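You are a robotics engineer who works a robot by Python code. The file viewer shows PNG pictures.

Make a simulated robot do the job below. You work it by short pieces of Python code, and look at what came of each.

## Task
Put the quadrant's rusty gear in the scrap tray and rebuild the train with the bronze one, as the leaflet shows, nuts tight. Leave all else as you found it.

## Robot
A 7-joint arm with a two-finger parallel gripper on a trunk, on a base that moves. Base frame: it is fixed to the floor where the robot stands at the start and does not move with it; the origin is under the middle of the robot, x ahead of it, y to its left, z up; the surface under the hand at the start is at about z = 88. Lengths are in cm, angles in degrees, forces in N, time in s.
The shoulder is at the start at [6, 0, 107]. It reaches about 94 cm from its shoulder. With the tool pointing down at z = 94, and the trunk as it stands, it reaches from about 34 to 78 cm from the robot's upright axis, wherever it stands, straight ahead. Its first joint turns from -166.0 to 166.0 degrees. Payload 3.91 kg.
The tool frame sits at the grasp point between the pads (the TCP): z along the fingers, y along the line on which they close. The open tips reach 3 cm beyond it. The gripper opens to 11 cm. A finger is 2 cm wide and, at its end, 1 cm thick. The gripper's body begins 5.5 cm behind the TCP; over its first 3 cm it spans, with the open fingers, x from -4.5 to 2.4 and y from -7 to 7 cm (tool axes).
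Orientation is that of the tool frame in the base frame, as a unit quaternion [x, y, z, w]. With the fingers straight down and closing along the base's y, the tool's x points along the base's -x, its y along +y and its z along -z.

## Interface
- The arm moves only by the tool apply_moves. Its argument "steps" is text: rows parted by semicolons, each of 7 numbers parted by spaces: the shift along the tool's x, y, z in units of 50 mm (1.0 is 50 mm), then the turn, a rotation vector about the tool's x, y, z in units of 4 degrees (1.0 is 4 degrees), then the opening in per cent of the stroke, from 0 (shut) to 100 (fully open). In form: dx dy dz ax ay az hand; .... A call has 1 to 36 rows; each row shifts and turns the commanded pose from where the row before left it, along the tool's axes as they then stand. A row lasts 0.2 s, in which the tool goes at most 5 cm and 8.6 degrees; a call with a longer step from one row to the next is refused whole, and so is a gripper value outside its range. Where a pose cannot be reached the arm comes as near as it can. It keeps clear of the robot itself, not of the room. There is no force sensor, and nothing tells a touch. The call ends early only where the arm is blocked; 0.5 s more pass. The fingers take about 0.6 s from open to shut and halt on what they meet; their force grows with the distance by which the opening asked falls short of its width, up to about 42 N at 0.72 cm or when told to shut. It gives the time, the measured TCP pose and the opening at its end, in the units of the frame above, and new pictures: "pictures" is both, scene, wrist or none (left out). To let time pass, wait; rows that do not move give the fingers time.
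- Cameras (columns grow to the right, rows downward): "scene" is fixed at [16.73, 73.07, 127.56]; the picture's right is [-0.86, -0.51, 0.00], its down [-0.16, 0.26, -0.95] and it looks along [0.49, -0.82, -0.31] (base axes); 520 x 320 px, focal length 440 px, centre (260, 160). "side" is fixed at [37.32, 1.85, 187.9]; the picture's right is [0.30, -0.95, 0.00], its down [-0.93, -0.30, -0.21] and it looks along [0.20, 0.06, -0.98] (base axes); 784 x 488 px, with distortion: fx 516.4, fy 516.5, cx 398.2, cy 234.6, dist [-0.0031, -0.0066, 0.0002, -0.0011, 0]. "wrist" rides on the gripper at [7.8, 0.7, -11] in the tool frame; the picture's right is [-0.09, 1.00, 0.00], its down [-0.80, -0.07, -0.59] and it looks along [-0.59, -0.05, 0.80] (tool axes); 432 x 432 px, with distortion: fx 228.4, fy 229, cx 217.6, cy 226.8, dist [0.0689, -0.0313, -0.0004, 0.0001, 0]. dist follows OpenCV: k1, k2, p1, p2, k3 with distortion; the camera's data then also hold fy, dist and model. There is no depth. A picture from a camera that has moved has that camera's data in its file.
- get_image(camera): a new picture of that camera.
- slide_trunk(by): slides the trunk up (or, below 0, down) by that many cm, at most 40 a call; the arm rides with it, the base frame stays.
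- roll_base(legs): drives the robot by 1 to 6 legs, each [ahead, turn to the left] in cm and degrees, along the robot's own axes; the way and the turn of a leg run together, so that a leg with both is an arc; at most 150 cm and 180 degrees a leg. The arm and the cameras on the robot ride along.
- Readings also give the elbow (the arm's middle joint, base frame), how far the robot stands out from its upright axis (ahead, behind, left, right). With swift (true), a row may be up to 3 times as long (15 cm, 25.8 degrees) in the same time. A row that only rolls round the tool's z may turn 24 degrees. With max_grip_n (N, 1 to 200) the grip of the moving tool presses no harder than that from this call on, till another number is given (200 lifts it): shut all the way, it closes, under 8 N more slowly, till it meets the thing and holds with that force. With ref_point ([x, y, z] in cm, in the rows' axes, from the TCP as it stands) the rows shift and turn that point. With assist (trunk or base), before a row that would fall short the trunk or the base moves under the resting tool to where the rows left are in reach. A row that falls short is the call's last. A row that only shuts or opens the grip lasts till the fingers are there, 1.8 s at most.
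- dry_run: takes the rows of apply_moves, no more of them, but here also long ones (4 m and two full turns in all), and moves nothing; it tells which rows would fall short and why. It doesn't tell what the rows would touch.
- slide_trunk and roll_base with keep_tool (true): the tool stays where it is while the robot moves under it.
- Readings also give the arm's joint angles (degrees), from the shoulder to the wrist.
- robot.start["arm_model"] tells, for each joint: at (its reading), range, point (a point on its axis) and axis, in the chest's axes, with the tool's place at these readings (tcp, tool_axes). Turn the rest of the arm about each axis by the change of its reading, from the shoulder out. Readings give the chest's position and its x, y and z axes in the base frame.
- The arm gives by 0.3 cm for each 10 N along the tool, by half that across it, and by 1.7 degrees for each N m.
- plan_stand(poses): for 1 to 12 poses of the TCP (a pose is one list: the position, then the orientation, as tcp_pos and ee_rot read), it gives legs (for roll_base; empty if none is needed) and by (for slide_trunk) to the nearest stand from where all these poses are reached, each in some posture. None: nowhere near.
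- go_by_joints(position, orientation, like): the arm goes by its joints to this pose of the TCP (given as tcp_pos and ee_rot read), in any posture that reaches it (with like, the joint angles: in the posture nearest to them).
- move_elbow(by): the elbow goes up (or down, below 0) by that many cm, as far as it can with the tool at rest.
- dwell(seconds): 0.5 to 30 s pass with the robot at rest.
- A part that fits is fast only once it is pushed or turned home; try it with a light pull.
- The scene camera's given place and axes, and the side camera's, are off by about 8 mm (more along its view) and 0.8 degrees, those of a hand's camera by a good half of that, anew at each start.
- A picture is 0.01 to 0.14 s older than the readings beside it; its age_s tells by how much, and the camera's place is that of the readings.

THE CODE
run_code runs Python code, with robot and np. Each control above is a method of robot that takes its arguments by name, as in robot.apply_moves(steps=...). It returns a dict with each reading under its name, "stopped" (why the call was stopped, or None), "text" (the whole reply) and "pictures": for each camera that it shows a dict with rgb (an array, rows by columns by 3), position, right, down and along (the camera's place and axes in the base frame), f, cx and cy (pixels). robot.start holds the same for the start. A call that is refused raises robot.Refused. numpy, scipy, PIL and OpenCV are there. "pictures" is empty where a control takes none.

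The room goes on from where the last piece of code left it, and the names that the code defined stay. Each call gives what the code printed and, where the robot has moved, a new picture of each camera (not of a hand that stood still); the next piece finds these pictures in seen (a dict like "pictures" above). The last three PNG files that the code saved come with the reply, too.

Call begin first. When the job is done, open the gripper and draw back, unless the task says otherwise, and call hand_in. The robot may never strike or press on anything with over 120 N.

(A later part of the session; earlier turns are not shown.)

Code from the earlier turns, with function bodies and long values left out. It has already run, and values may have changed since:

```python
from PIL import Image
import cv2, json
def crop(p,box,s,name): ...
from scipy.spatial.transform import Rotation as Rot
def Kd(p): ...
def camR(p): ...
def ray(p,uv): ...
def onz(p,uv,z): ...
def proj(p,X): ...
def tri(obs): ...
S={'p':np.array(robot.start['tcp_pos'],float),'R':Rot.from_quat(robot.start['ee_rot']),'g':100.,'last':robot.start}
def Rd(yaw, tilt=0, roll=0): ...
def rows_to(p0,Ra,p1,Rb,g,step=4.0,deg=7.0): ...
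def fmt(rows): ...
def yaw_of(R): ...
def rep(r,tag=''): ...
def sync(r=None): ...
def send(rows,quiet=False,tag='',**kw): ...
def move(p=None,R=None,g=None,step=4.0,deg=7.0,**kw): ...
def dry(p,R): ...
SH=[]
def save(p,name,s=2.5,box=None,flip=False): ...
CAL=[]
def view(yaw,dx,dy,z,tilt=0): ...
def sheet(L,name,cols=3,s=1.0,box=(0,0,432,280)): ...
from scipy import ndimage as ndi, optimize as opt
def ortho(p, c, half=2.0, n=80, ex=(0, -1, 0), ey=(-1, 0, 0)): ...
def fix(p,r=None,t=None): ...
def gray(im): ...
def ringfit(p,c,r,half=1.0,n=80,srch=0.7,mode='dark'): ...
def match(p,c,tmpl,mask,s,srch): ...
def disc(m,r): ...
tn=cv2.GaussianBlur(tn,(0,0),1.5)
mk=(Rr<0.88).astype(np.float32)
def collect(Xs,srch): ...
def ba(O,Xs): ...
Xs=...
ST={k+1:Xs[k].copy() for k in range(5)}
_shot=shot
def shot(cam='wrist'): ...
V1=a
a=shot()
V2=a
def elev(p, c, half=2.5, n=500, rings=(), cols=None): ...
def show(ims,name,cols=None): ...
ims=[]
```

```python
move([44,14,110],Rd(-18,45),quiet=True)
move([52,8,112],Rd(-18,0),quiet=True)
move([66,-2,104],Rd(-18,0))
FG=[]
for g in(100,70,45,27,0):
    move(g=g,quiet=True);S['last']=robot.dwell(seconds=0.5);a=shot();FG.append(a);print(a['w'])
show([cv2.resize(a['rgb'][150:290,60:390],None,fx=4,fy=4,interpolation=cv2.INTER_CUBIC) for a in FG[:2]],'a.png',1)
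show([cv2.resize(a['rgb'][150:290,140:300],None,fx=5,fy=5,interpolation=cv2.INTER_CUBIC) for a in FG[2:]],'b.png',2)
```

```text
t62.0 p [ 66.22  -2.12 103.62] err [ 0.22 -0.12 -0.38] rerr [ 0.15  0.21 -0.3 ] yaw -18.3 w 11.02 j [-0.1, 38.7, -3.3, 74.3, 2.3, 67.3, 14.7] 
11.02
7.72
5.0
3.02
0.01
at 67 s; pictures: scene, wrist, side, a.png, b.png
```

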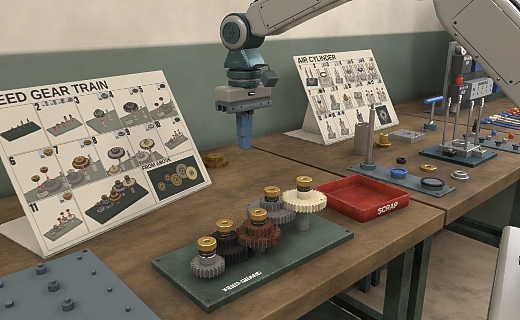

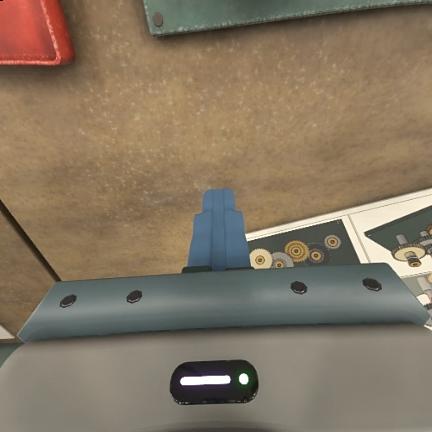

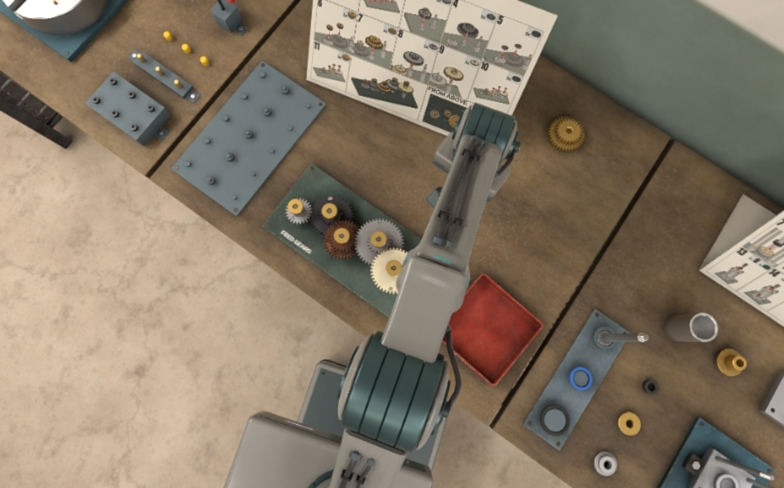

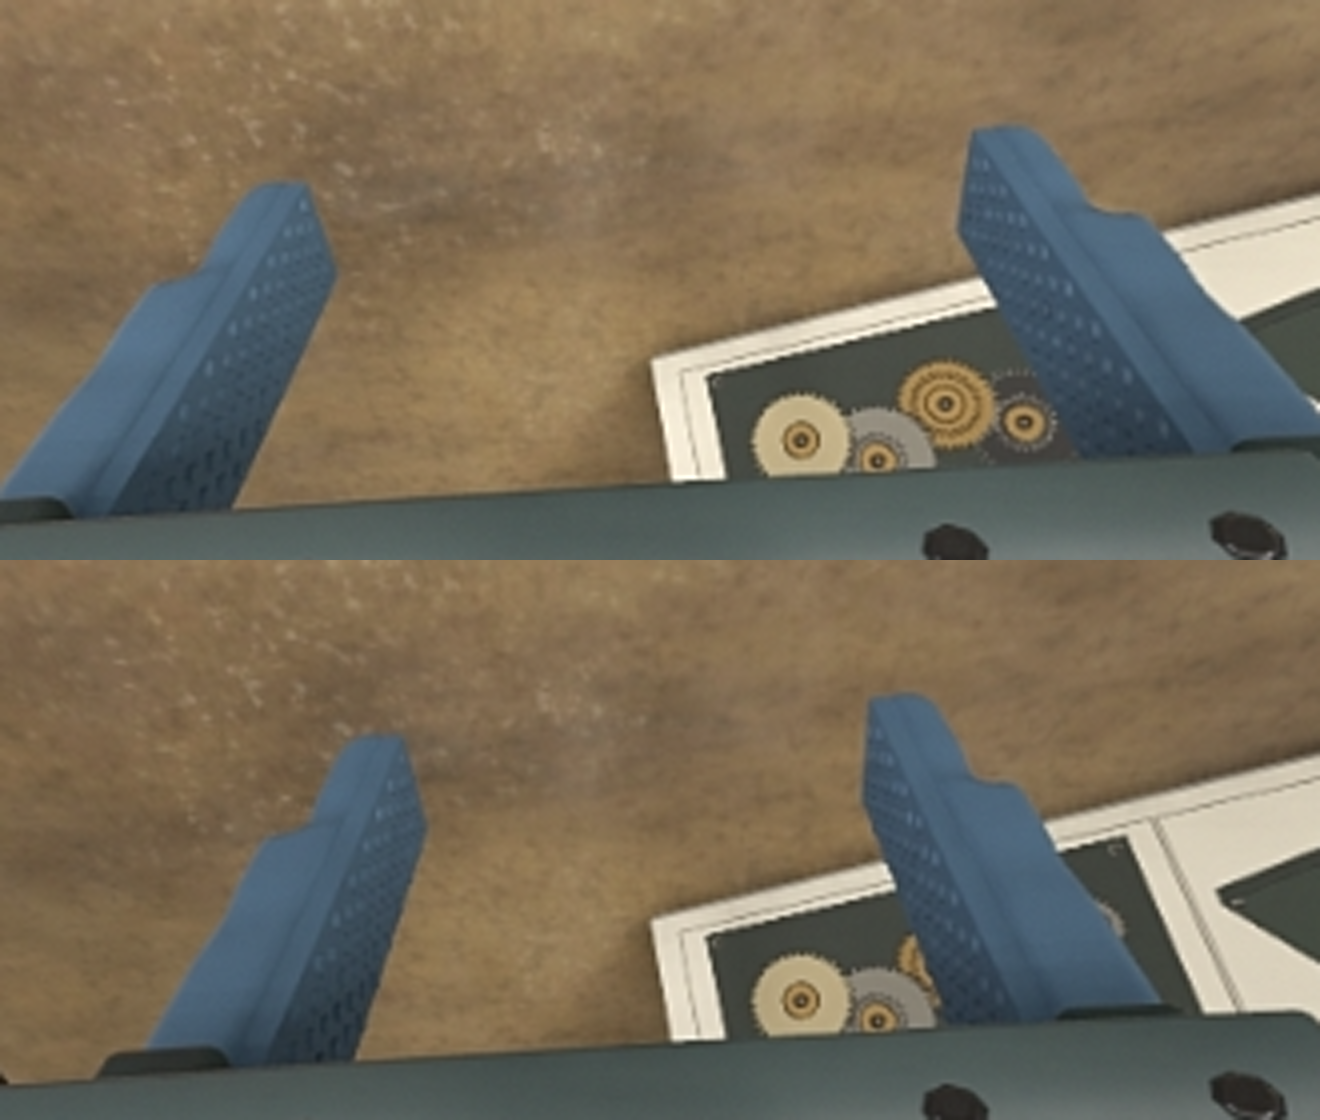

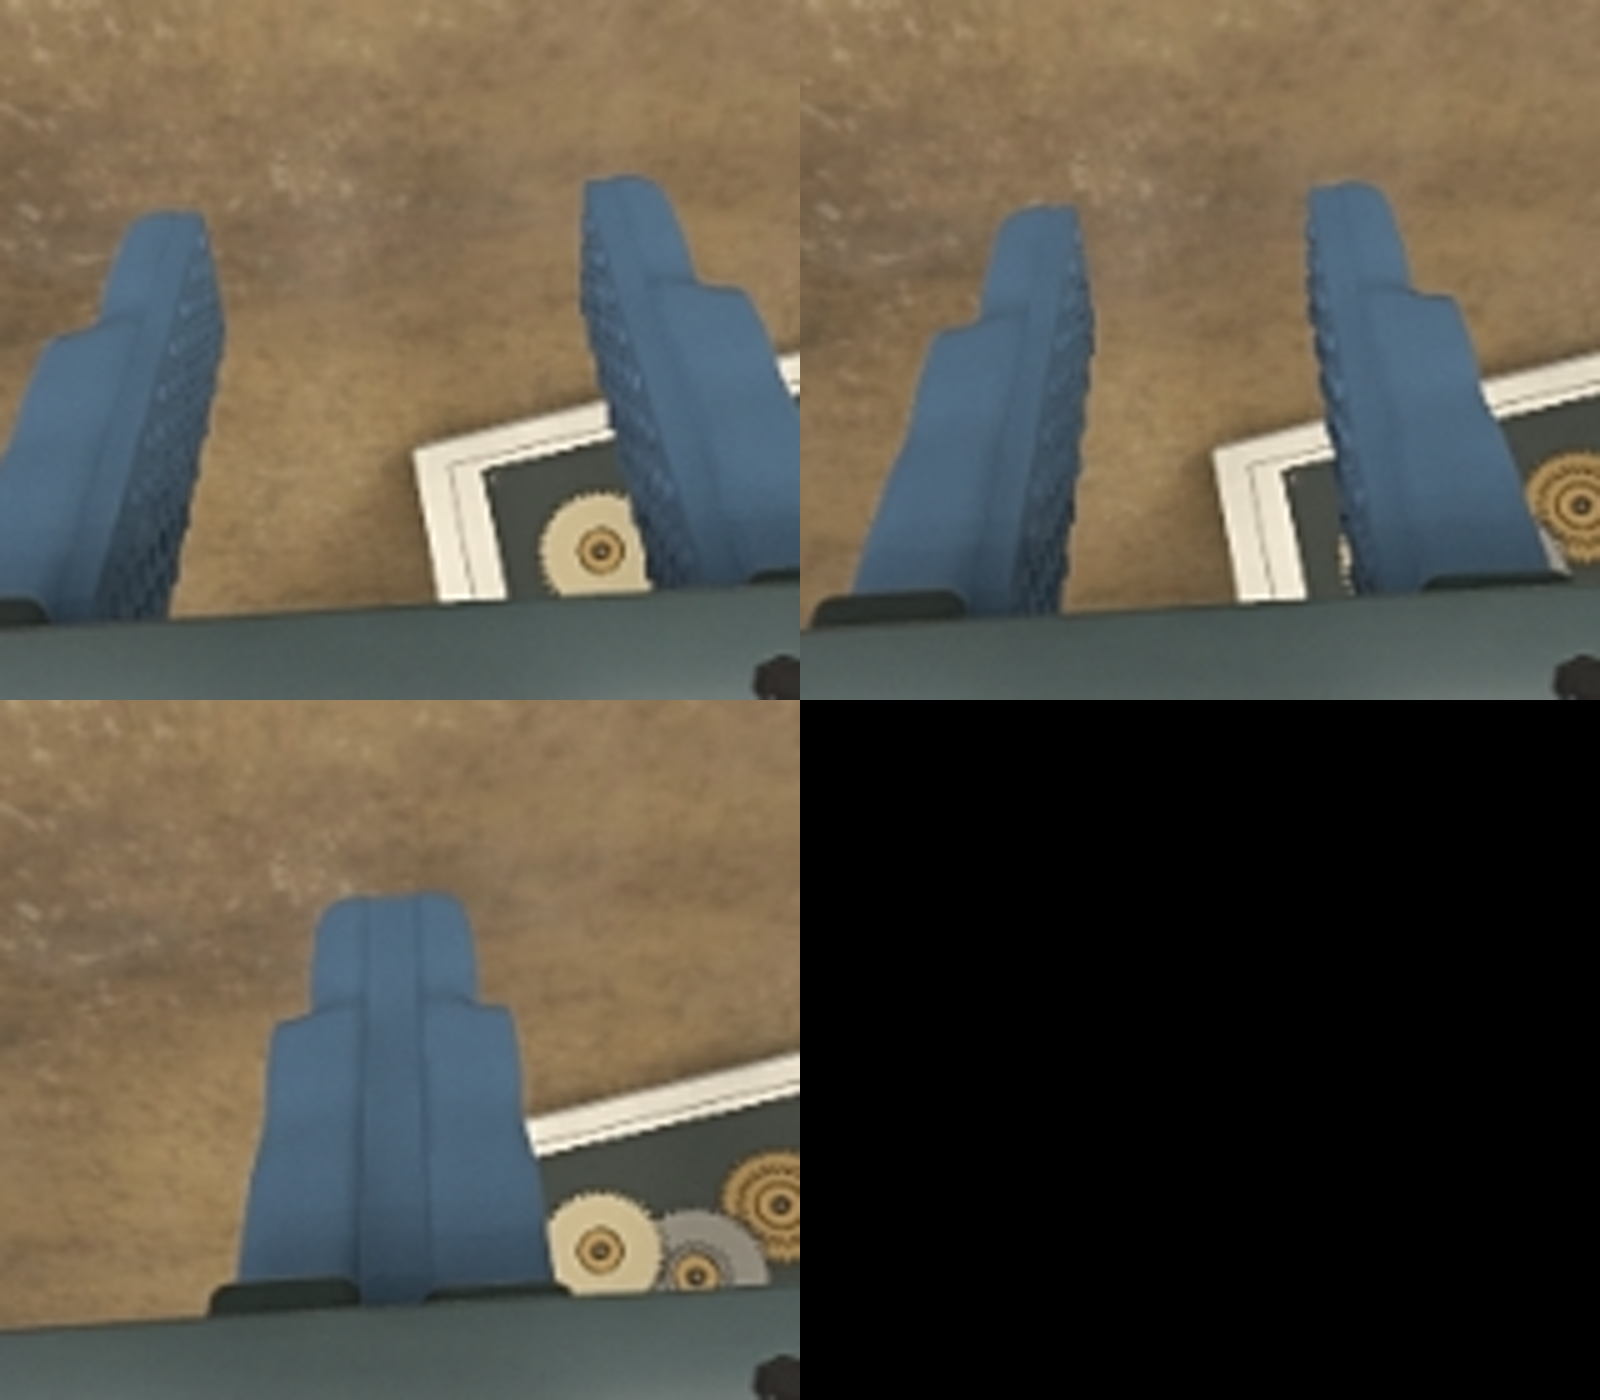

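```python
WS=[p for p in SH if p['cam']=='wrist']
tn_=np.mean([p['tR'].inv().apply(p['position']-p['tp']) for p in WS],0)
Mn=Rot.from_matrix([p['tR'].inv().as_matrix()@camR(p) for p in WS]).mean()
print(tn_,Mn.as_matrix())
def toolcam(p=None):
    q=dict(CAL[0]) if p is None else dict(p.get('raw',p)); q.pop('raw',None)
    q['position']=tn_;q['right'],q['down'],q['along']=Mn.as_matrix().T
    return fix(q)
def toolpose(p):
    raw=p.get('raw',p);R=Rot.from_matrix(camR(raw))*Mn.inv();return np.array(raw['position'])-R.apply(tn_),R
TC=toolcam();print(TC['position'])
def px(u,v,s,ox,oy): return ((u+.5)/s-.5+ox,(v+.5)/s-.5+oy)
def tri_f(obs):
    L=[]
    for y,uv in obs:
        q=dict(TC);q['position']=TC['position']-np.array([0,y,0]);L.append((q,uv))
    return tri(L)
print('near',tri_f([(-5.5,px(304,183,4,60,150)),(5.5,px(973,129,4,60,150)),(-3.85,px(403,176,4,60,150)),(3.85,px(870,137,4,60,150)),(-2.49,px(203,212,5,140,150)),(2.49,px(586,182,5,140,150)),(-1.5,px(277,206,5,140,150)),(1.5,px(510,187,5,140,150))]))
print('far',tri_f([(-5.5,px(337,272,4,60,150)),(5.5,px(959,232,4,60,150)),(-3.85,px(427,265,4,60,150)),(3.85,px(863,240,4,60,150))]))
print(proj(TC,[[1,0,3],[-1,0,3],[0,0,3],[0,0,0]]))
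for p in FG: print(toolpose(p)[0],p['tp'])
```

```text
[  7.81183064   0.68691589 -10.98896712] [[-0.08743424 -0.80059575 -0.59279145]
 [ 0.99616969 -0.06961465 -0.05291262]
 [ 0.00109465 -0.59514725  0.80361593]]
[  7.94281612   0.57272306 -11.20965944]
near (array([ 1.09287945, -0.03307607,  2.4162492 ]), [array([0.2, 0.6]), array([ 0.8, -0.8]), array([-0.1,  0.3]), array([ 0.2, -0.3]), array([0.4, 0.3]), array([-0.8, -0.4]), array([0.4, 0.2]), array([-0.8, -0. ])])
far (array([-0.79872234, -0.05742829,  2.46969121]), [array([0. , 1.4]), array([ 0.1, -1.4]), array([0.3, 1.3]), array([-0.2, -1.4])])
[[218.53451056 186.27988051]
 [221.07491964 211.16988064]
 [219.8515008  199.19385633]
 [220.35162817 223.82557742]]
[ 66.27621857  -1.90296015 103.64164808] [ 66.21  -1.91 103.58]
[ 66.28497192  -1.89415723 103.62116811] [ 66.22  -1.91 103.56]
[ 66.29359194  -1.88445975 103.61035033] [ 66.23  -1.9  103.55]
[ 66.30209337  -1.87577621 103.59973964] [ 66.24  -1.89 103.54]
[ 66.31032567  -1.86748185 103.61906265] [ 66.23  -1.87 103.68]
at 67 s; pictures: none, as the robot has not moved
```

```python
move([60,5,110],Rd(-18),100,quiet=True)
for p_,y_,t_ in [([52,4,106],-18,0),([58,27,105],-18,0),([46,18,108],-18,0),([54,15,122],-18,0),([66,12,120],-18,0),([52,28,116],-50,0),([46,2,116],20,0),([56,15,105],-18,0),([58,24,108],72,0),([52,6,108],-108,0),([50,16,108],-18,25)]:
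    move(p_,Rd(y_,t_),quiet=True);S['last']=robot.dwell(seconds=0.8);CAL.append(shot()['raw'])
CAL+= [V1['raw'],V2['raw']][:0]
sheet(CAL[15:],'a.png')
Xs[5]=[50.55,31.3,88.9]
for srch in(0.5,0.3):
    O=collect(Xs,srch);Xs,e=ba(O,Xs)
print(np.round(Xs,2))
for i in range(len(CAL)):
    E=np.array([ee for (ii,k,_,_),ee in zip(O,e) if ii==i]);print(i,len(E),np.round(E.mean(0),1),np.round(E.std(0),1))
```

```text
127 med 0.701895943582851 [ 0.22579127  0.28933341 -0.18096473] [-0.18421871 -0.21279564  0.03567901]
128 med 0.6865952155803412 [ 0.22883949  0.30585743 -0.17491412] [-0.19201504 -0.21091289  0.03416884]
[[54.92 26.27 94.8 ]
 [56.09 19.97 94.8 ]
 [52.09 16.03 96.21]
 [53.32  9.32 97.61]
 [49.03  5.13 99.08]
 [50.92 31.47 89.2 ]
 [64.43 27.27 89.02]
 [41.48  1.74 89.14]]
0 7 [ 0.1 -0.6] [0.2 0.1]
1 5 [-0.7 -0.2] [0.6 0.2]
2 7 [0.8 0.4] [0.2 0.1]
3 6 [ 0.8 -0.2] [0.3 0.1]
4 5 [0. 0.] [0.2 0.3]
5 5 [-0.3  0.2] [0. 0.]
6 7 [-0.4 -0.2] [0.3 0.1]
7 5 [0.1 0.3] [0.2 0.1]
8 4 [ 1.1 -0.6] [0.1 0.4]
9 4 [-0.2  1. ] [0.1 0.3]
10 5 [-0.8 -0.8] [0.1 0.1]
11 5 [1.5 0. ] [0.2 0.1]
12 3 [0.8 0.3] [0.1 0.1]
13 7 [-0.4  0.5] [0.3 0.1]
14 5 [-0.2  0.9] [0.1 0.3]
15 5 [-0.6 -1.2] [0.2 0.3]
16 5 [-0.4 -0.8] [0.3 0.4]
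17 4 [-0.2  0.4] [0.1 0.2]
18 7 [-0.3  0.3] [0.1 0.1]
19 1 [-0.2 -0.1] [0. 0.]
20 7 [ 0.4 -0.2] [0.2 0.2]
21 3 [ 0.8 -0.3] [0.2 0. ]
22 7 [0.1 0.9] [0.7 0.4]
23 3 [ 0.2 -0.7] [0.1 0.3]
24 3 [-0.1 -0.2] [0.1 0.2]
25 3 [ 0.5 -0. ] [0.2 0.1]
at 98 s; pictures: scene, wrist, side, a.png
```

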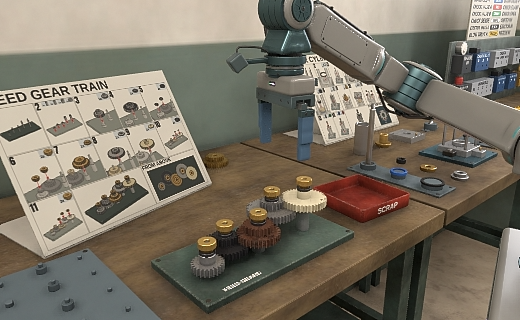

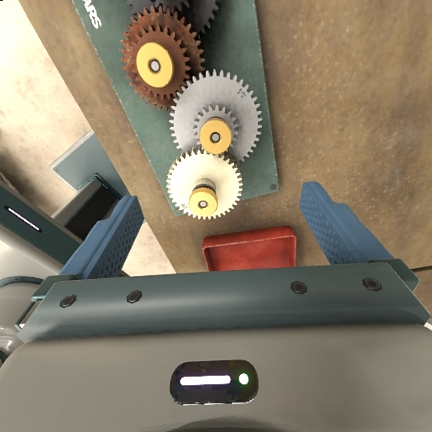

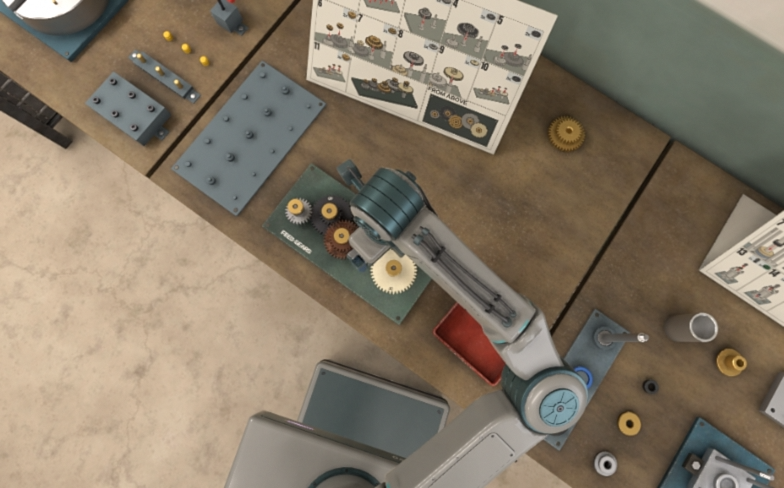

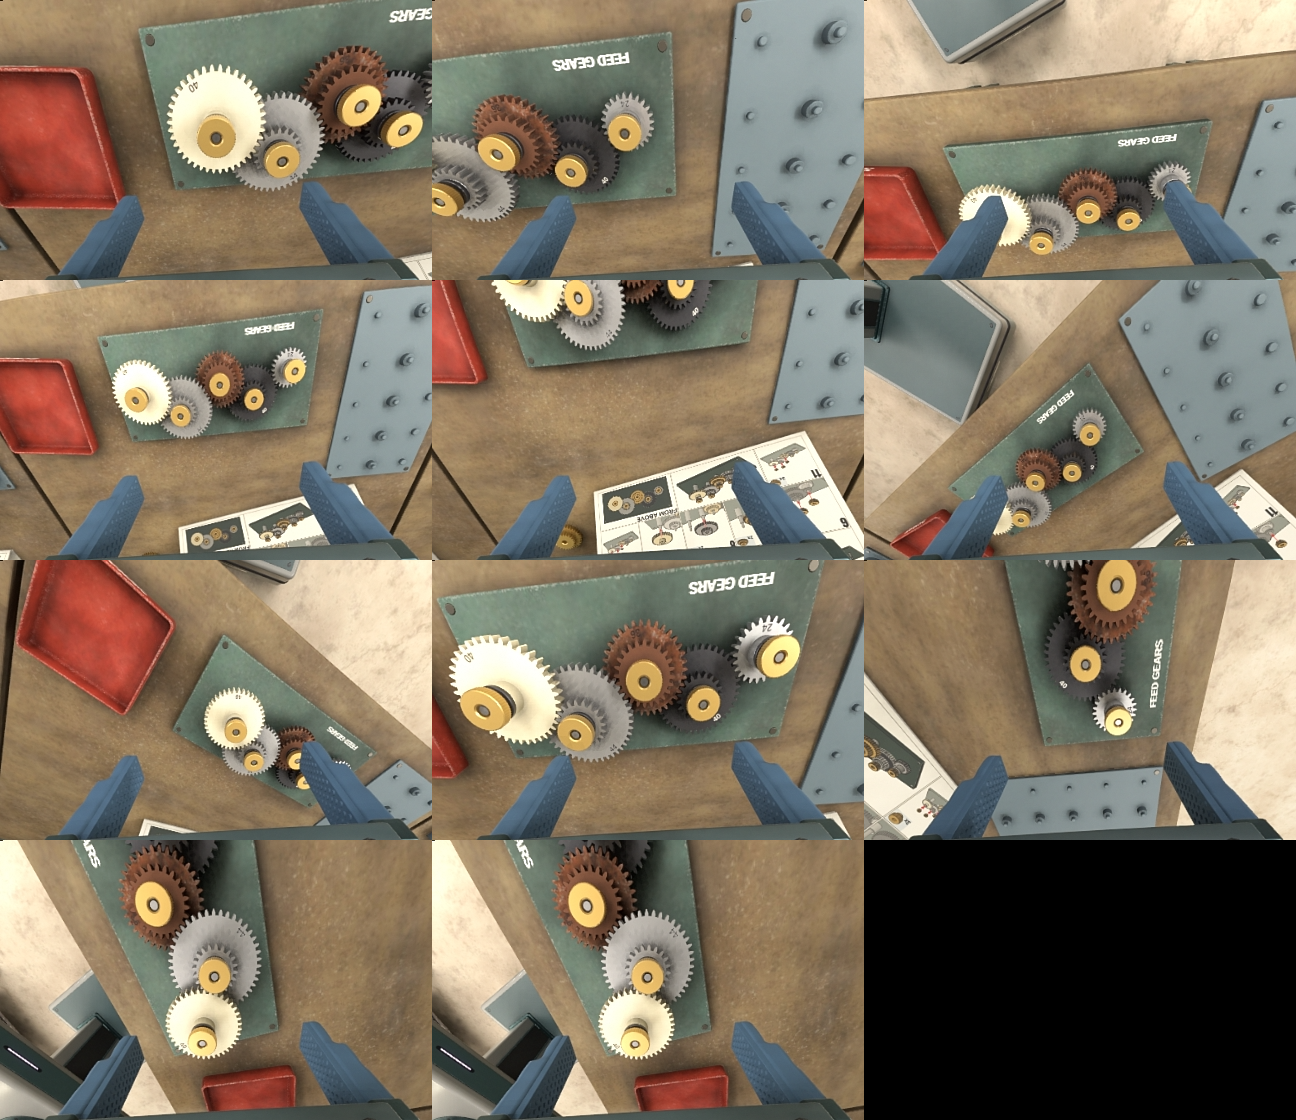

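```python
print(S['last']['text']);print(S['p'],yaw_of(S['R']))
for p in CAL[15:]: print(p['tp'],round(yaw_of(p['tR']),1),p['j'])
```

```text
time: 98.2
tcp_pos: [52.31, 7.12, 107.66]
ee_rot: [0.86, 0.51, 0.001, -0.001]
gripper_width: 11.01
joint angles: [38.6, 83.5, 117.4, 102.7, -76.5, 114.8, -172.6]
elbow: [37.49, -20.96, 112.56]
trunk travel left (down, up): [-51.5, 9.5]
robot x, y, heading: [-0.22, -0.14, -0.1]
stands out: [59.0, 25.0, 25.8, 28.7]
chest position: [0.02, 0.01, 106.64]
chest axes: [[1.0, 0.0, -0.0001], [0.0, 1.0, 0.0], [0.0001, 0.0, 1.0]]
[ 50.  16. 108.] -17.999999999999996
[ 52.12   4.01 105.7 ] -18.2 [-7.5, 17.3, -2.9, 105.7, 0.9, 57.0, 22.4]
[ 58.29  27.33 104.74] -18.2 [-26.6, 35.9, 1.5, 77.3, -1.1, 66.8, 46.4]
[ 45.96  17.97 107.78] -18.2 [-23.4, 12.5, 1.0, 108.8, -0.4, 58.7, 42.7]
[ 54.24  15.01 121.59] -18.2 [-18.1, 18.0, -1.1, 77.9, 0.2, 84.1, 35.2]
[ 66.44  12.13 119.6 ] -18.2 [-12.3, 38.8, -2.2, 47.7, 1.2, 93.5, 28.9]
[ 52.39  27.98 115.67] -50.1 [-34.4, 24.5, -5.0, 78.1, 2.3, 77.4, 79.4]
[ 46.16   2.05 115.52] 20.0 [-9.5, 3.3, -6.8, 107.0, 0.3, 69.5, -17.4]
[ 55.92  14.91 104.72] -17.8 [-21.3, 26.1, -6.3, 94.1, 3.3, 60.1, 32.0]
[ 58.08  23.82 107.69] 71.8 [-15.5, 32.5, 14.0, 79.1, -7.8, 69.4, -41.7]
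[ 52.26   7.05 107.69] -118.7 [38.6, 83.5, 117.5, 102.7, -76.6, 114.8, -172.7]
[ 52.31   7.12 107.66] -118.7 [38.6, 83.5, 117.4, 102.7, -76.5, 114.8, -172.6]
at 98 s; pictures: none, as the robot has not moved
```

```python
sync()
def send(rows,quiet=False,tag='',tolp=1.5,tola=4,**kw):
    r=None
    for i in range(0,len(rows),36):
        ch=rows[i:i+36]
        r=robot.apply_moves(steps=fmt(ch),**kw)
        for w in ch:
            S['p']=S['p']+S['R'].apply(np.array(w[:3])*5);S['R']=S['R']*Rot.from_rotvec(np.radians(np.array(w[3:6])*4));S['g']=w[6]
        S['last']=r
        ep=np.linalg.norm(np.array(r['tcp_pos'])-S['p']);ea=np.degrees((Rot.from_quat(r['ee_rot'])*S['R'].inv()).magnitude())
        if r['stopped'] or ep>tolp or ea>tola:
            rep(r,tag);print(r['text']);sync(r);raise RuntimeError('stopped or fell short')
    if not quiet: rep(r,tag)
    return r
def spin(dyaw,dz=0,rate=10,g=None,**kw):
    # turn about the tool's z; dyaw>0 is anticlockwise from above (joint 7 falls)
    j7=S['last']['joint angles'][6]
    assert abs(j7-dyaw)<168 or abs(j7-dyaw)<abs(j7),('joint 7',j7)
    n=max(1,int(np.ceil(abs(dyaw)/rate)));g=S['g'] if g is None else g
    return send([[0,0,-dz/n/5,0,0,-dyaw/n/4,g]]*n,**kw)
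_move=move
def move(p=None,R=None,g=None,**kw):
    if R is not None:
        rv=np.degrees((R*S['R'].inv()).as_rotvec());j7=S['last']['joint angles'][6]
        assert np.linalg.norm(rv)<150 and (abs(j7-rv[2])<165 or abs(j7-rv[2])<=abs(j7)+2),('turn too long',rv,j7)
    return _move(p,R,g,**kw)
spin(-20,dz=6,rate=5);print(S['last']['elbow'])
spin(-60,dz=2,rate=6);print(S['last']['elbow'])
```

```text
t99.5 p [ 52.29   7.2  113.69] err [-0.02  0.1   0.03] rerr [-0.3   0.11  0.14] yaw -138.5 w 11.01 j [42.7, 65.8, 109.3, 96.7, -62.7, 104.7, -159.7] 
[33.66, -20.54, 123.56]
 t102.0 p [ 52.18   7.16 115.69] err [-0.12  0.06  0.03] rerr [-0.27  0.06  0.02] yaw 161.4 w 11.01 j [46.6, 50.9, 98.7, 94.6, -50.2, 93.9, -108.9] 
[28.6, -18.69, 131.46]
at 102 s; pictures: scene, wrist, side
```

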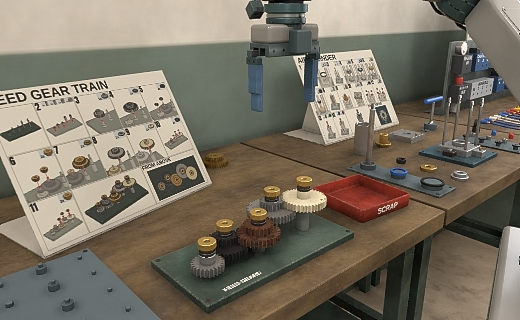

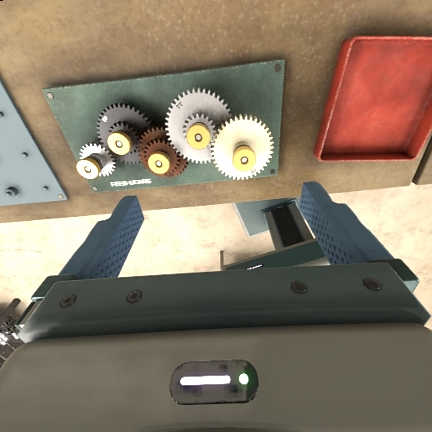

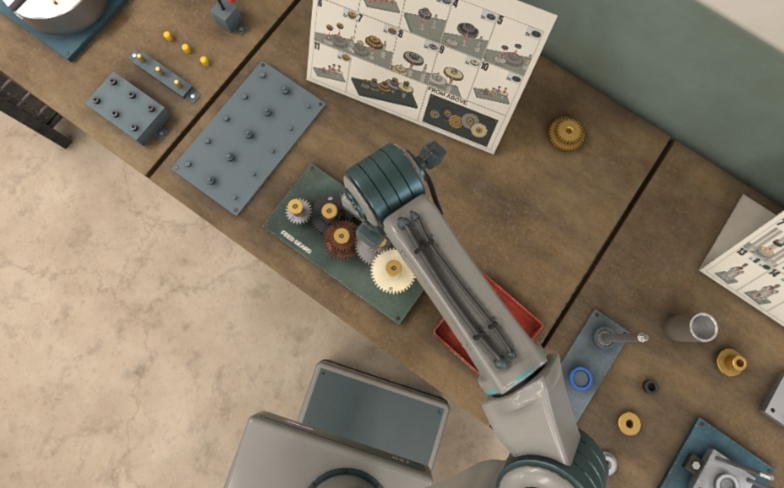

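```python
spin(-160,rate=8);print(S['last']['elbow'])
r=robot.move_elbow(by=10);S['last']=r;rep(r);print(r['elbow'])
sync();move([52,10,114],Rd(-18))
TC=toolcam();print(TC['position'])
def fit_f(obs):
    def f(x): return np.concatenate([proj(TC,[x[0],x[1]+y+np.sign(y)*x[3],x[2]])[0]-uv for y,uv in obs])
    r=opt.least_squares(f,[1,0,3,0]);print(np.round(r.x,2),np.round(r.fun,1))
fit_f([(-5.5,px(304,183,4,60,150)),(5.5,px(973,129,4,60,150)),(-3.85,px(403,176,4,60,150)),(3.85,px(870,137,4,60,150)),(-2.49,px(203,212,5,140,150)),(2.49,px(586,182,5,140,150)),(-1.5,px(277,206,5,140,150)),(1.5,px(510,187,5,140,150))])
fit_f([(-5.5,px(337,272,4,60,150)),(5.5,px(959,232,4,60,150)),(-3.85,px(427,265,4,60,150)),(3.85,px(863,240,4,60,150))])
```

```text
t106.5 p [ 52.32   7.17 115.61] err [ 0.02  0.07 -0.05] rerr [-0.27  0.04  0.04] yaw 1.4 w 11.01 j [39.2, 23.4, 63.8, 94.2, -21.5, 76.1, 26.7] 
[21.16, -7.82, 141.17]
 t107.5 p [ 52.32   7.16 115.59] err [ 0.02  0.06 -0.07] rerr [-0.16  0.15  0.15] yaw 1.5 w 11.01 j [23.2, 16.3, 39.8, 94.2, -10.8, 73.4, 17.1] 
[19.12, -3.23, 142.54]
 t108.6 p [ 51.89  10.13 113.86] err [-0.11  0.13 -0.14] rerr [-0.02 -0.11 -0.3 ] yaw -18.3 w 11.01 j [17.3, 16.7, 36.7, 95.9, -10.5, 70.8, 40.1] 
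[  7.9772203    0.50851099 -10.83619446]
[ 0.96 -0.02  3.01  0.07] [ 0.3 -0.5  0.3  0.4 -0.2 -0.4  0.2  0.5 -0.  -0.2 -0.3  0.  -0.2 -0.1
 -0.1  0.2]
[-0.93 -0.01  3.    0.06] [-0.   0.5 -0.1 -0.4  0.1  0.7 -0.  -0.7]
at 109 s; pictures: scene, wrist, side
```

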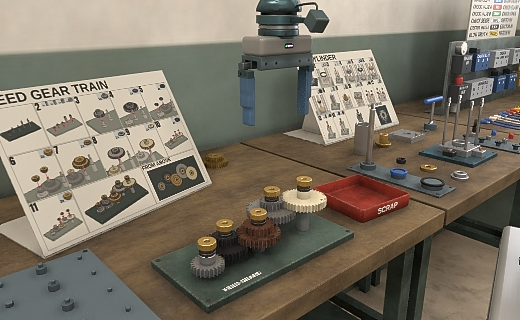

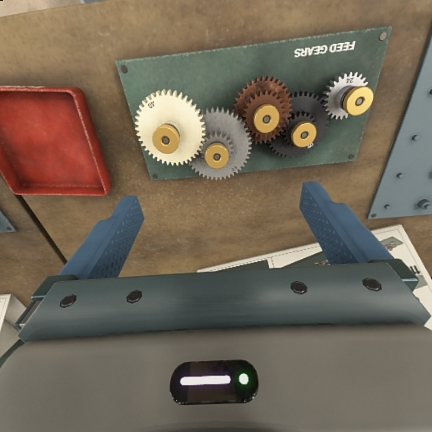

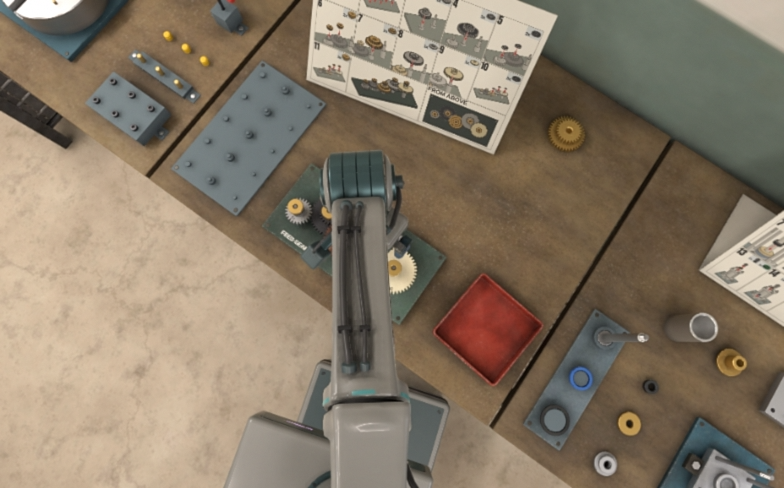

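```python
ST={k+1:Xs[k].copy() for k in range(5)}
ims=[]
for p in(V1,V2):
    p=fix(p)
    for k in(3,4,5):
        x,y,z=ST[k];z={3:96.5,4:97.9,5:99.3}[k]
        ims.append(elev(p,(x,y,z-2.2),3.2,500,[(x,y,z,1.45),(x,y,z-1.0,1.45),(x,y,z-1.6,1.3),(x,y,z-2.1,1.3),(x,y,z-2.1,{3:2.6,4:2.2,5:1.2}[k]),(x,y,z-3.5,{3:3.8,4:4.6,5:4.2}[k]),(x,y,z-4.7,{3:3.8,4:4.6,5:4.2}[k])]))
show(ims,'a.png',3)
def sweep(views,xy,zs,half=3,n=60):
    out=[]
    for z in zs:
        G=[]
        for p in views:
            g=gray(ortho(p,[xy[0],xy[1],z],half,n));g=cv2.GaussianBlur(g,(0,0),1)-cv2.GaussianBlur(g,(0,0),5);G.append((g/np.linalg.norm(g)).ravel())
        G=np.array(G);C=G@G.T;out.append((C.sum()-len(G))/(len(G)*(len(G)-1)))
    i=int(np.argmax(out));return round(zs[i],2),round(out[i],2)
zs=np.arange(87,90,0.05)
print('table',sweep([fix(CAL[i]) for i in(18,19,20,3,4)],(66,13),zs),sweep([fix(CAL[i]) for i in(18,19,0,14)]+[fix(FG[0])],(62,0),zs))
print('plate',sweep([fix(CAL[i]) for i in(0,1,2,3,6,13,14,16,17,22)],(49.5,24.5),zs,2))
```

```text
table (np.float64(87.85), np.float32(0.87)) (np.float64(87.65), np.float32(0.59))
plate (np.float64(89.25), np.float32(0.64))
at 109 s; pictures: a.png
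```

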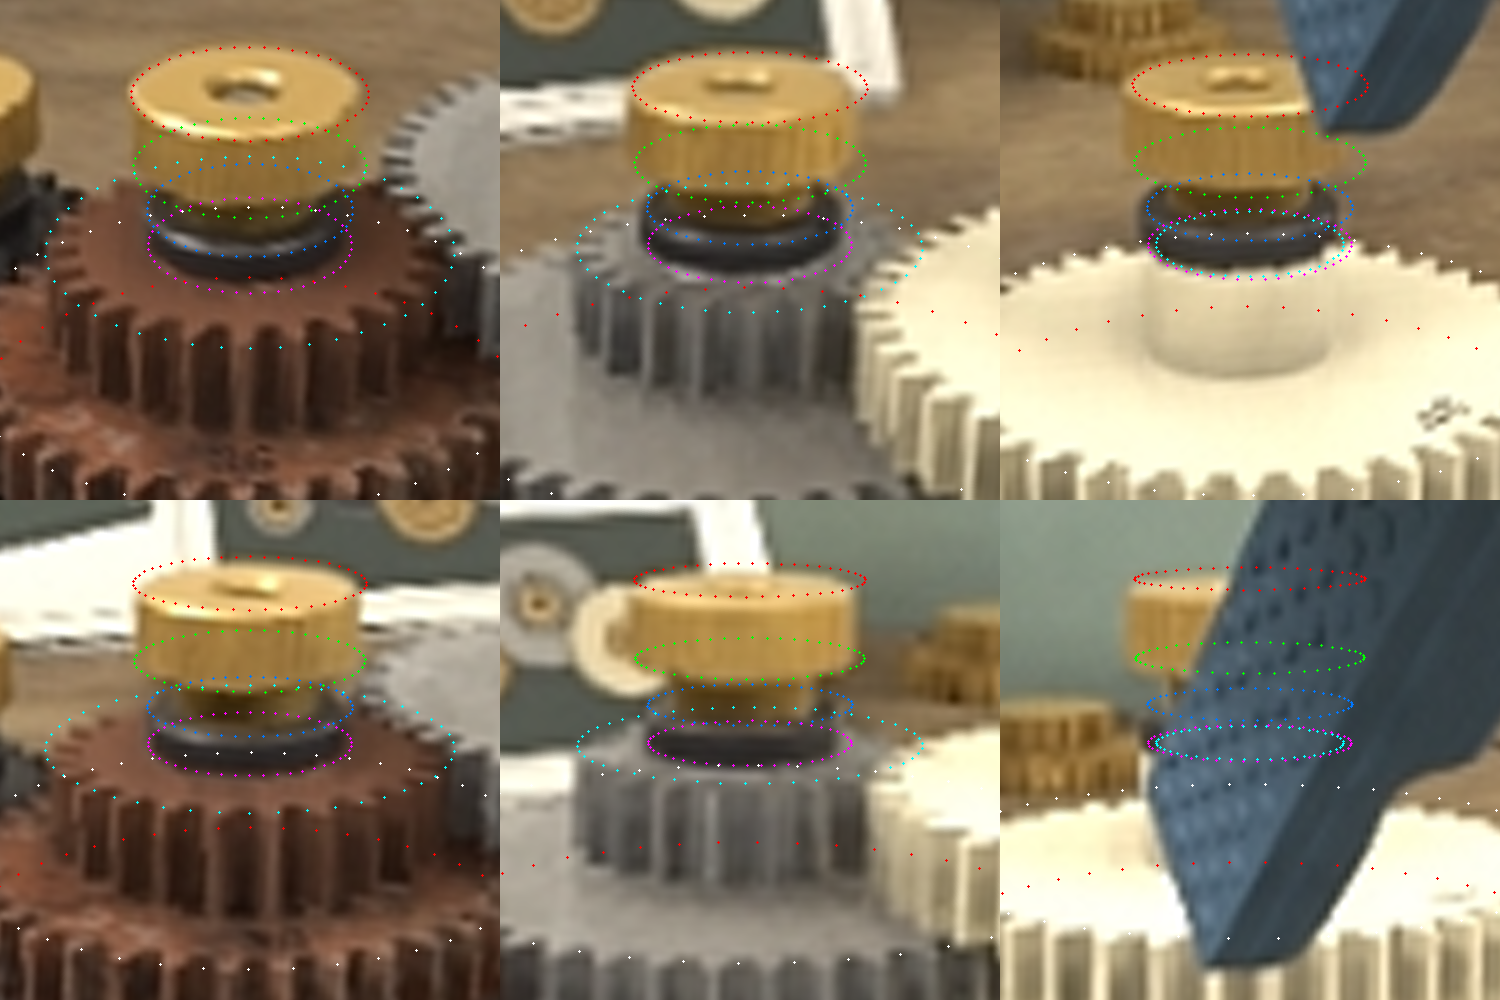

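```python
ZT=87.85
NT={1:95.1,2:95.1,3:96.5,4:97.9,5:99.3}
def G(w): return float(np.clip(w/11*100,0,100))
def look(wait=0.5):
    if wait: S['last']=robot.dwell(seconds=wait)
    p=shot();p['P'],p['R']=toolpose(p);return p
def goto(p,R,g=None,tol=0.03,n=3,step=3.0,deg=7.0,verbose=True,first=True):
    # move, then trim the command by the measured error
    p=np.array(p,float)
    if first:
        off=S.get('off',np.zeros(3));move(p+off,R,g,step=step,deg=deg,quiet=True)
    for i in range(n+1):
        a=look();e=p-a['P'];er=(R*a['R'].inv())
        if (np.abs(e).max()<tol and np.degrees(er.magnitude())<0.25) or i==n: break
        assert np.linalg.norm(e)<1.0,e
        move(S['p']+e,er*S['R'],quiet=True)
    S['off']=S['p']-a['P']
    if verbose: print('at',np.round(a['P'],2),'e',np.round(e,2),'er',np.round(np.degrees(er.as_rotvec()),2),'off',np.round(S['off'],2),'it',i,'w',a['w'],'j7',a['j'][6])
    return a
def nutoff(p,ks):
    for k in ks:
        uv=proj(p,ST[k])[0]
        if 10<uv[0]<422 and 10<uv[1]<250:
            Y,q=match(p,ST[k],tn,mk,0.04,0.6)
            if Y is not None: print(' nut',k,np.round(Y-ST[k],2)[:2],round(float(q),2))
def mark(p,pts,box=None,s=4):
    im=cv2.resize(p['rgb'],None,fx=s,fy=s,interpolation=cv2.INTER_CUBIC)
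    for uv in proj(p,pts): cv2.circle(im,(int(round((uv[0]+.5)*s-.5)),int(round((uv[1]+.5)*s-.5))),2,(255,0,0),-1)
    if box: im=im[box[1]*s:box[3]*s,box[0]*s:box[2]*s]
    return im
def ring(c,r,n=36):
    t=np.linspace(0,2*np.pi,n,endpoint=False);return np.array(c,float)+np.stack([r*np.cos(t),r*np.sin(t),0*t],1)
move([ST[5][0],ST[5][1],108],Rd(-100),G(4.6),quiet=True)
a=goto([ST[5][0],ST[5][1],103.3],Rd(-100));nutoff(a,[1,2,3,4,5]);print(a['j'])
show([mark(a,np.vstack([ring([a['P'][0],a['P'][1],NT[5]],1.45),[[a['P'][0],a['P'][1],NT[5]]]]),(120,100,320,280),5)],'a.png')
```

```text
at [ 48.94   5.13 103.28] e [0.09 0.01 0.02] er [-0.03 -0.05  0.1 ] off [ 0.   -0.03 -0.08] it 3 w 4.61 j7 113.2
 nut 4 [-0.  -0.1] 0.88
 nut 5 [-0.01 -0.13] 0.87
[10.1, 15.9, 19.8, 113.5, -6.7, 51.7, 113.2]
at 116 s; pictures: scene, wrist, side, a.png
```

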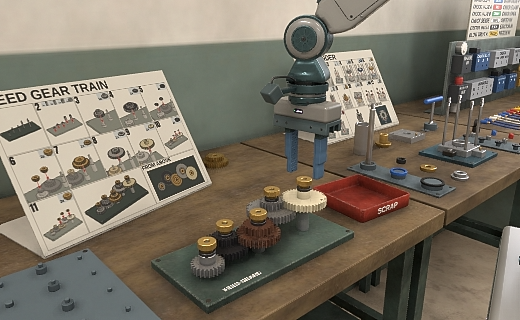

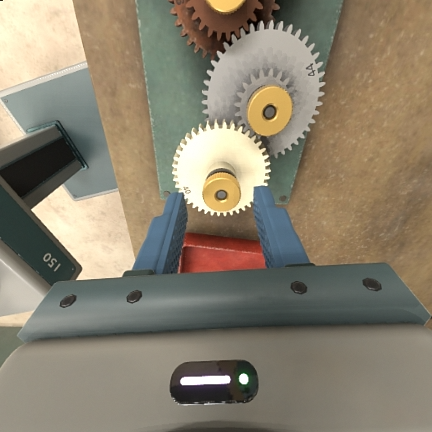

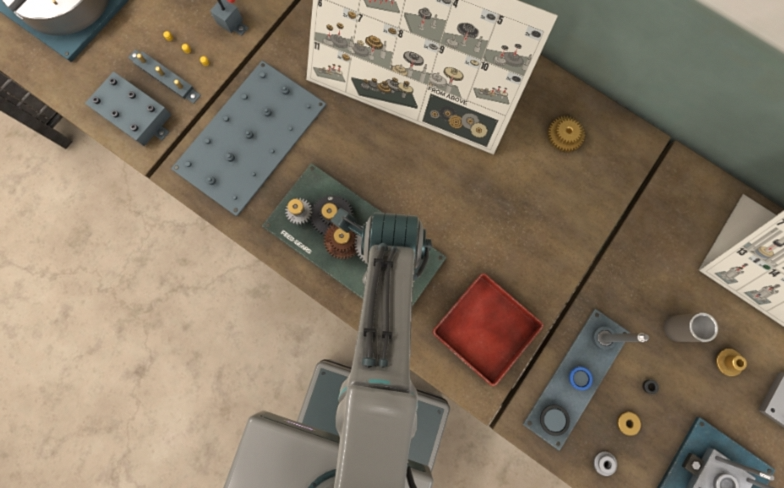

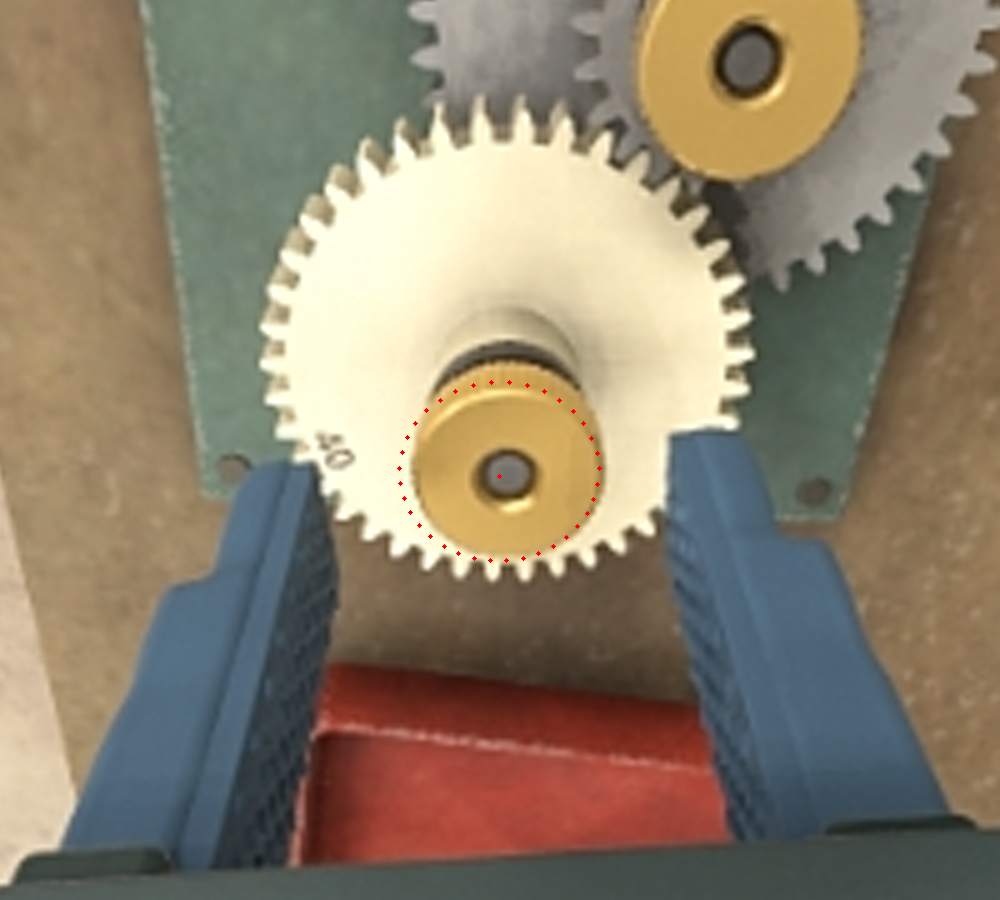

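```python
def vis(p,k=5):
    Y,q=match(p,ST[k],tn,mk,0.04,0.6);return Y-ST[k]
base=S['p'].copy()
for d in [(0,0,0),(.05,0,0),(.1,0,0),(.2,0,0),(.3,0,0),(.2,0,0),(.1,0,0),(0,0,0),(0,.05,0),(0,.1,0),(0,.2,0),(0,.1,0),(0,0,0),(0,-.1,0),(0,0,0),(0,0,.1),(0,0,.2),(0,0,0),(0,0,-.1),(0,0,0)]:
    move(base+d,quiet=True);a=look();v=vis(a)
    print(d,'read',np.round(a['P']-base,2),'vis',np.round((a['P']-v-base)[:2],2),'ang',np.round(np.degrees((a['R']*S['R'].inv()).as_rotvec()),2),a['j'])
```

```text
(0, 0, 0) read [-0.    0.02  0.08] vis [0.01 0.15] ang [-0.17 -0.16 -0.17] [10.1, 15.9, 19.8, 113.5, -6.7, 51.7, 113.2]
(0.05, 0, 0) read [-0.    0.02  0.08] vis [0.01 0.15] ang [-0.17 -0.16 -0.17] [10.1, 15.9, 19.8, 113.5, -6.7, 51.7, 113.2]
(0.1, 0, 0) read [ 0.19  0.13 -0.07] vis [0.14 0.1 ] ang [-0.05 -0.28 -0.3 ] [10.1, 16.2, 19.7, 113.3, -6.8, 51.7, 113.3]
(0.2, 0, 0) read [0.14 0.09 0.01] vis [0.15 0.09] ang [-0.07 -0.22 -0.24] [10.1, 16.1, 19.7, 113.2, -6.8, 51.8, 113.2]
(0.3, 0, 0) read [0.25 0.24 0.04] vis [0.25 0.18] ang [-0.06 -0.18 -0.2 ] [10.0, 16.3, 19.7, 113.1, -6.8, 51.9, 113.3]
(0.2, 0, 0) read [ 0.14 -0.01 -0.03] vis [0.12 0.1 ] ang [-0.06 -0.19 -0.26] [10.1, 16.1, 19.7, 113.3, -6.8, 51.7, 113.2]
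(0.1, 0, 0) read [-0.06  0.07  0.05] vis [0.01 0.2 ] ang [-0.19 -0.23 -0.3 ] [10.0, 16.0, 19.7, 113.5, -6.7, 51.7, 113.3]
(0, 0, 0) read [-0.06  0.07  0.05] vis [0.  0.2] ang [-0.19 -0.23 -0.3 ] [10.0, 16.0, 19.7, 113.5, -6.7, 51.7, 113.3]
(0, 0.05, 0) read [-0.08  0.22 -0.04] vis [-0.13  0.21] ang [-0.02 -0.22 -0.24] [10.0, 15.8, 19.7, 113.8, -6.7, 51.6, 113.3]
(0, 0.1, 0) read [-0.05  0.24 -0.11] vis [-0.04  0.25] ang [-0.26 -0.11 -0.18] [9.9, 16.0, 19.7, 113.6, -6.7, 51.6, 113.4]
(0, 0.2, 0) read [-0.05  0.24 -0.11] vis [-0.04  0.25] ang [-0.26 -0.12 -0.18] [9.9, 16.0, 19.7, 113.6, -6.7, 51.6, 113.4]
(0, 0.1, 0) read [-0.05  0.24 -0.11] vis [-0.04  0.25] ang [-0.26 -0.11 -0.18] [9.9, 16.0, 19.7, 113.6, -6.7, 51.6, 113.4]
(0, 0, 0) read [0.03 0.01 0.01] vis [0.02 0.16] ang [-0.11 -0.17 -0.1 ] [10.0, 16.0, 19.7, 113.5, -6.7, 51.7, 113.3]
(0, -0.1, 0) read [-0.01 -0.02 -0.03] vis [-0.02  0.02] ang [-0.17 -0.26 -0.14] [10.1, 15.9, 19.6, 113.6, -6.7, 51.6, 113.1]
(0, 0, 0) read [-0.14  0.06  0.02] vis [-0.06  0.09] ang [-0.13 -0.13 -0.22] [10.0, 15.8, 19.7, 113.6, -6.6, 51.7, 113.2]
(0, 0, 0.1) read [-0.14  0.06  0.02] vis [-0.06  0.09] ang [-0.13 -0.13 -0.22] [10.0, 15.8, 19.7, 113.6, -6.6, 51.7, 113.2]
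(0, 0, 0.2) read [0.02 0.07 0.24] vis [-0.04  0.16] ang [-0.13 -0.17 -0.21] [10.0, 15.7, 19.7, 113.5, -6.6, 51.9, 113.1]
(0, 0, 0) read [0.   0.11 0.07] vis [0.01 0.06] ang [-0.17 -0.14 -0.18] [10.1, 15.9, 19.6, 113.5, -6.6, 51.8, 113.1]
(0, 0, -0.1) read [-0.06 -0.02 -0.08] vis [0.   0.05] ang [-0.16 -0.16 -0.22] [10.0, 16.0, 19.6, 113.6, -6.7, 51.6, 113.1]
(0, 0, 0) read [-0.19  0.14  0.18] vis [-0.02  0.23] ang [-0.05 -0.17 -0.2 ] [10.0, 15.9, 19.6, 113.6, -6.6, 51.7, 113.2]
at 135 s; pictures: scene, wrist, side
```

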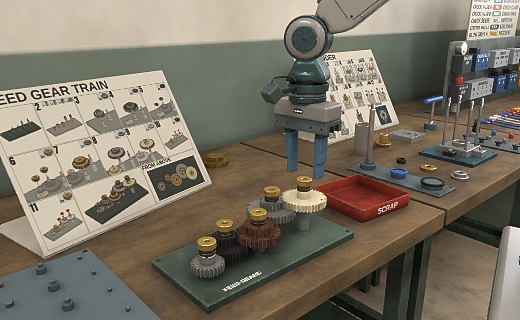

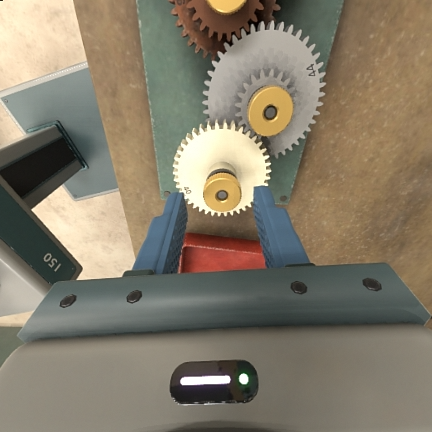

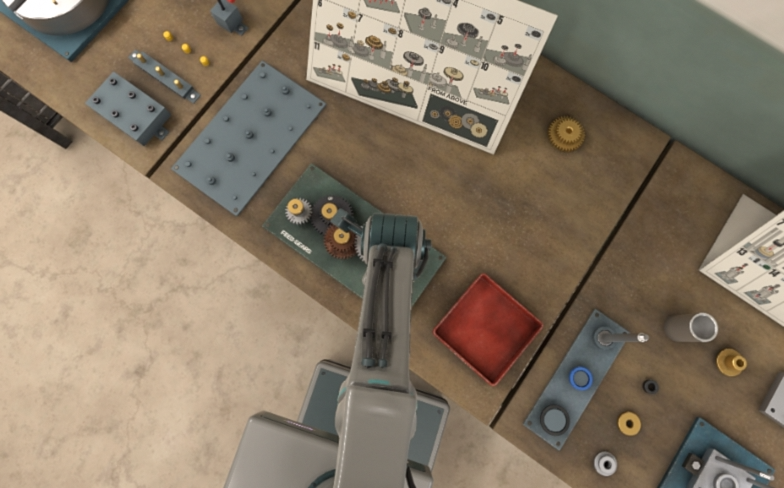

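```python
S['off']=np.array([0.0,-0.1,-0.03])
move(np.array([ST[5][0],ST[5][1],101.25])+S['off'],quiet=True,step=1.5)
a=look();print(a['P'],a['P']-vis(a))
move(g=0,max_grip_n=200);a=look();print(a['P'],a['P']-vis(a),a['w']);nutoff(a,[3,4,5])
c=shot('scene')
show([mark(a,[[a['P'][0],a['P'][1],NT[5]]],(120,100,320,280),4),cv2.resize(c['rgb'][130:230,250:350],None,fx=7,fy=7,interpolation=cv2.INTER_CUBIC)],'a.png')
```

```text
[ 48.92103215   5.06189723 101.13002425] [ 49.02784245   5.10796774 101.13002425]
 t136.7 p [ 49.     5.   101.35] err [-0.03 -0.03  0.13] rerr [-0.2  -0.2  -0.21] yaw -100.1 w 2.7 j [11.5, 18.0, 21.4, 114.7, -8.6, 48.7, 114.8] 
[ 48.99142278   5.04796572 101.13890645] [ 49.09343237   5.08435287 101.13890645] 2.7
 nut 4 [-0.11 -0.06] 0.88
 nut 5 [-0.1  -0.04] 0.72
at 137 s; pictures: scene, wrist, side, a.png
```

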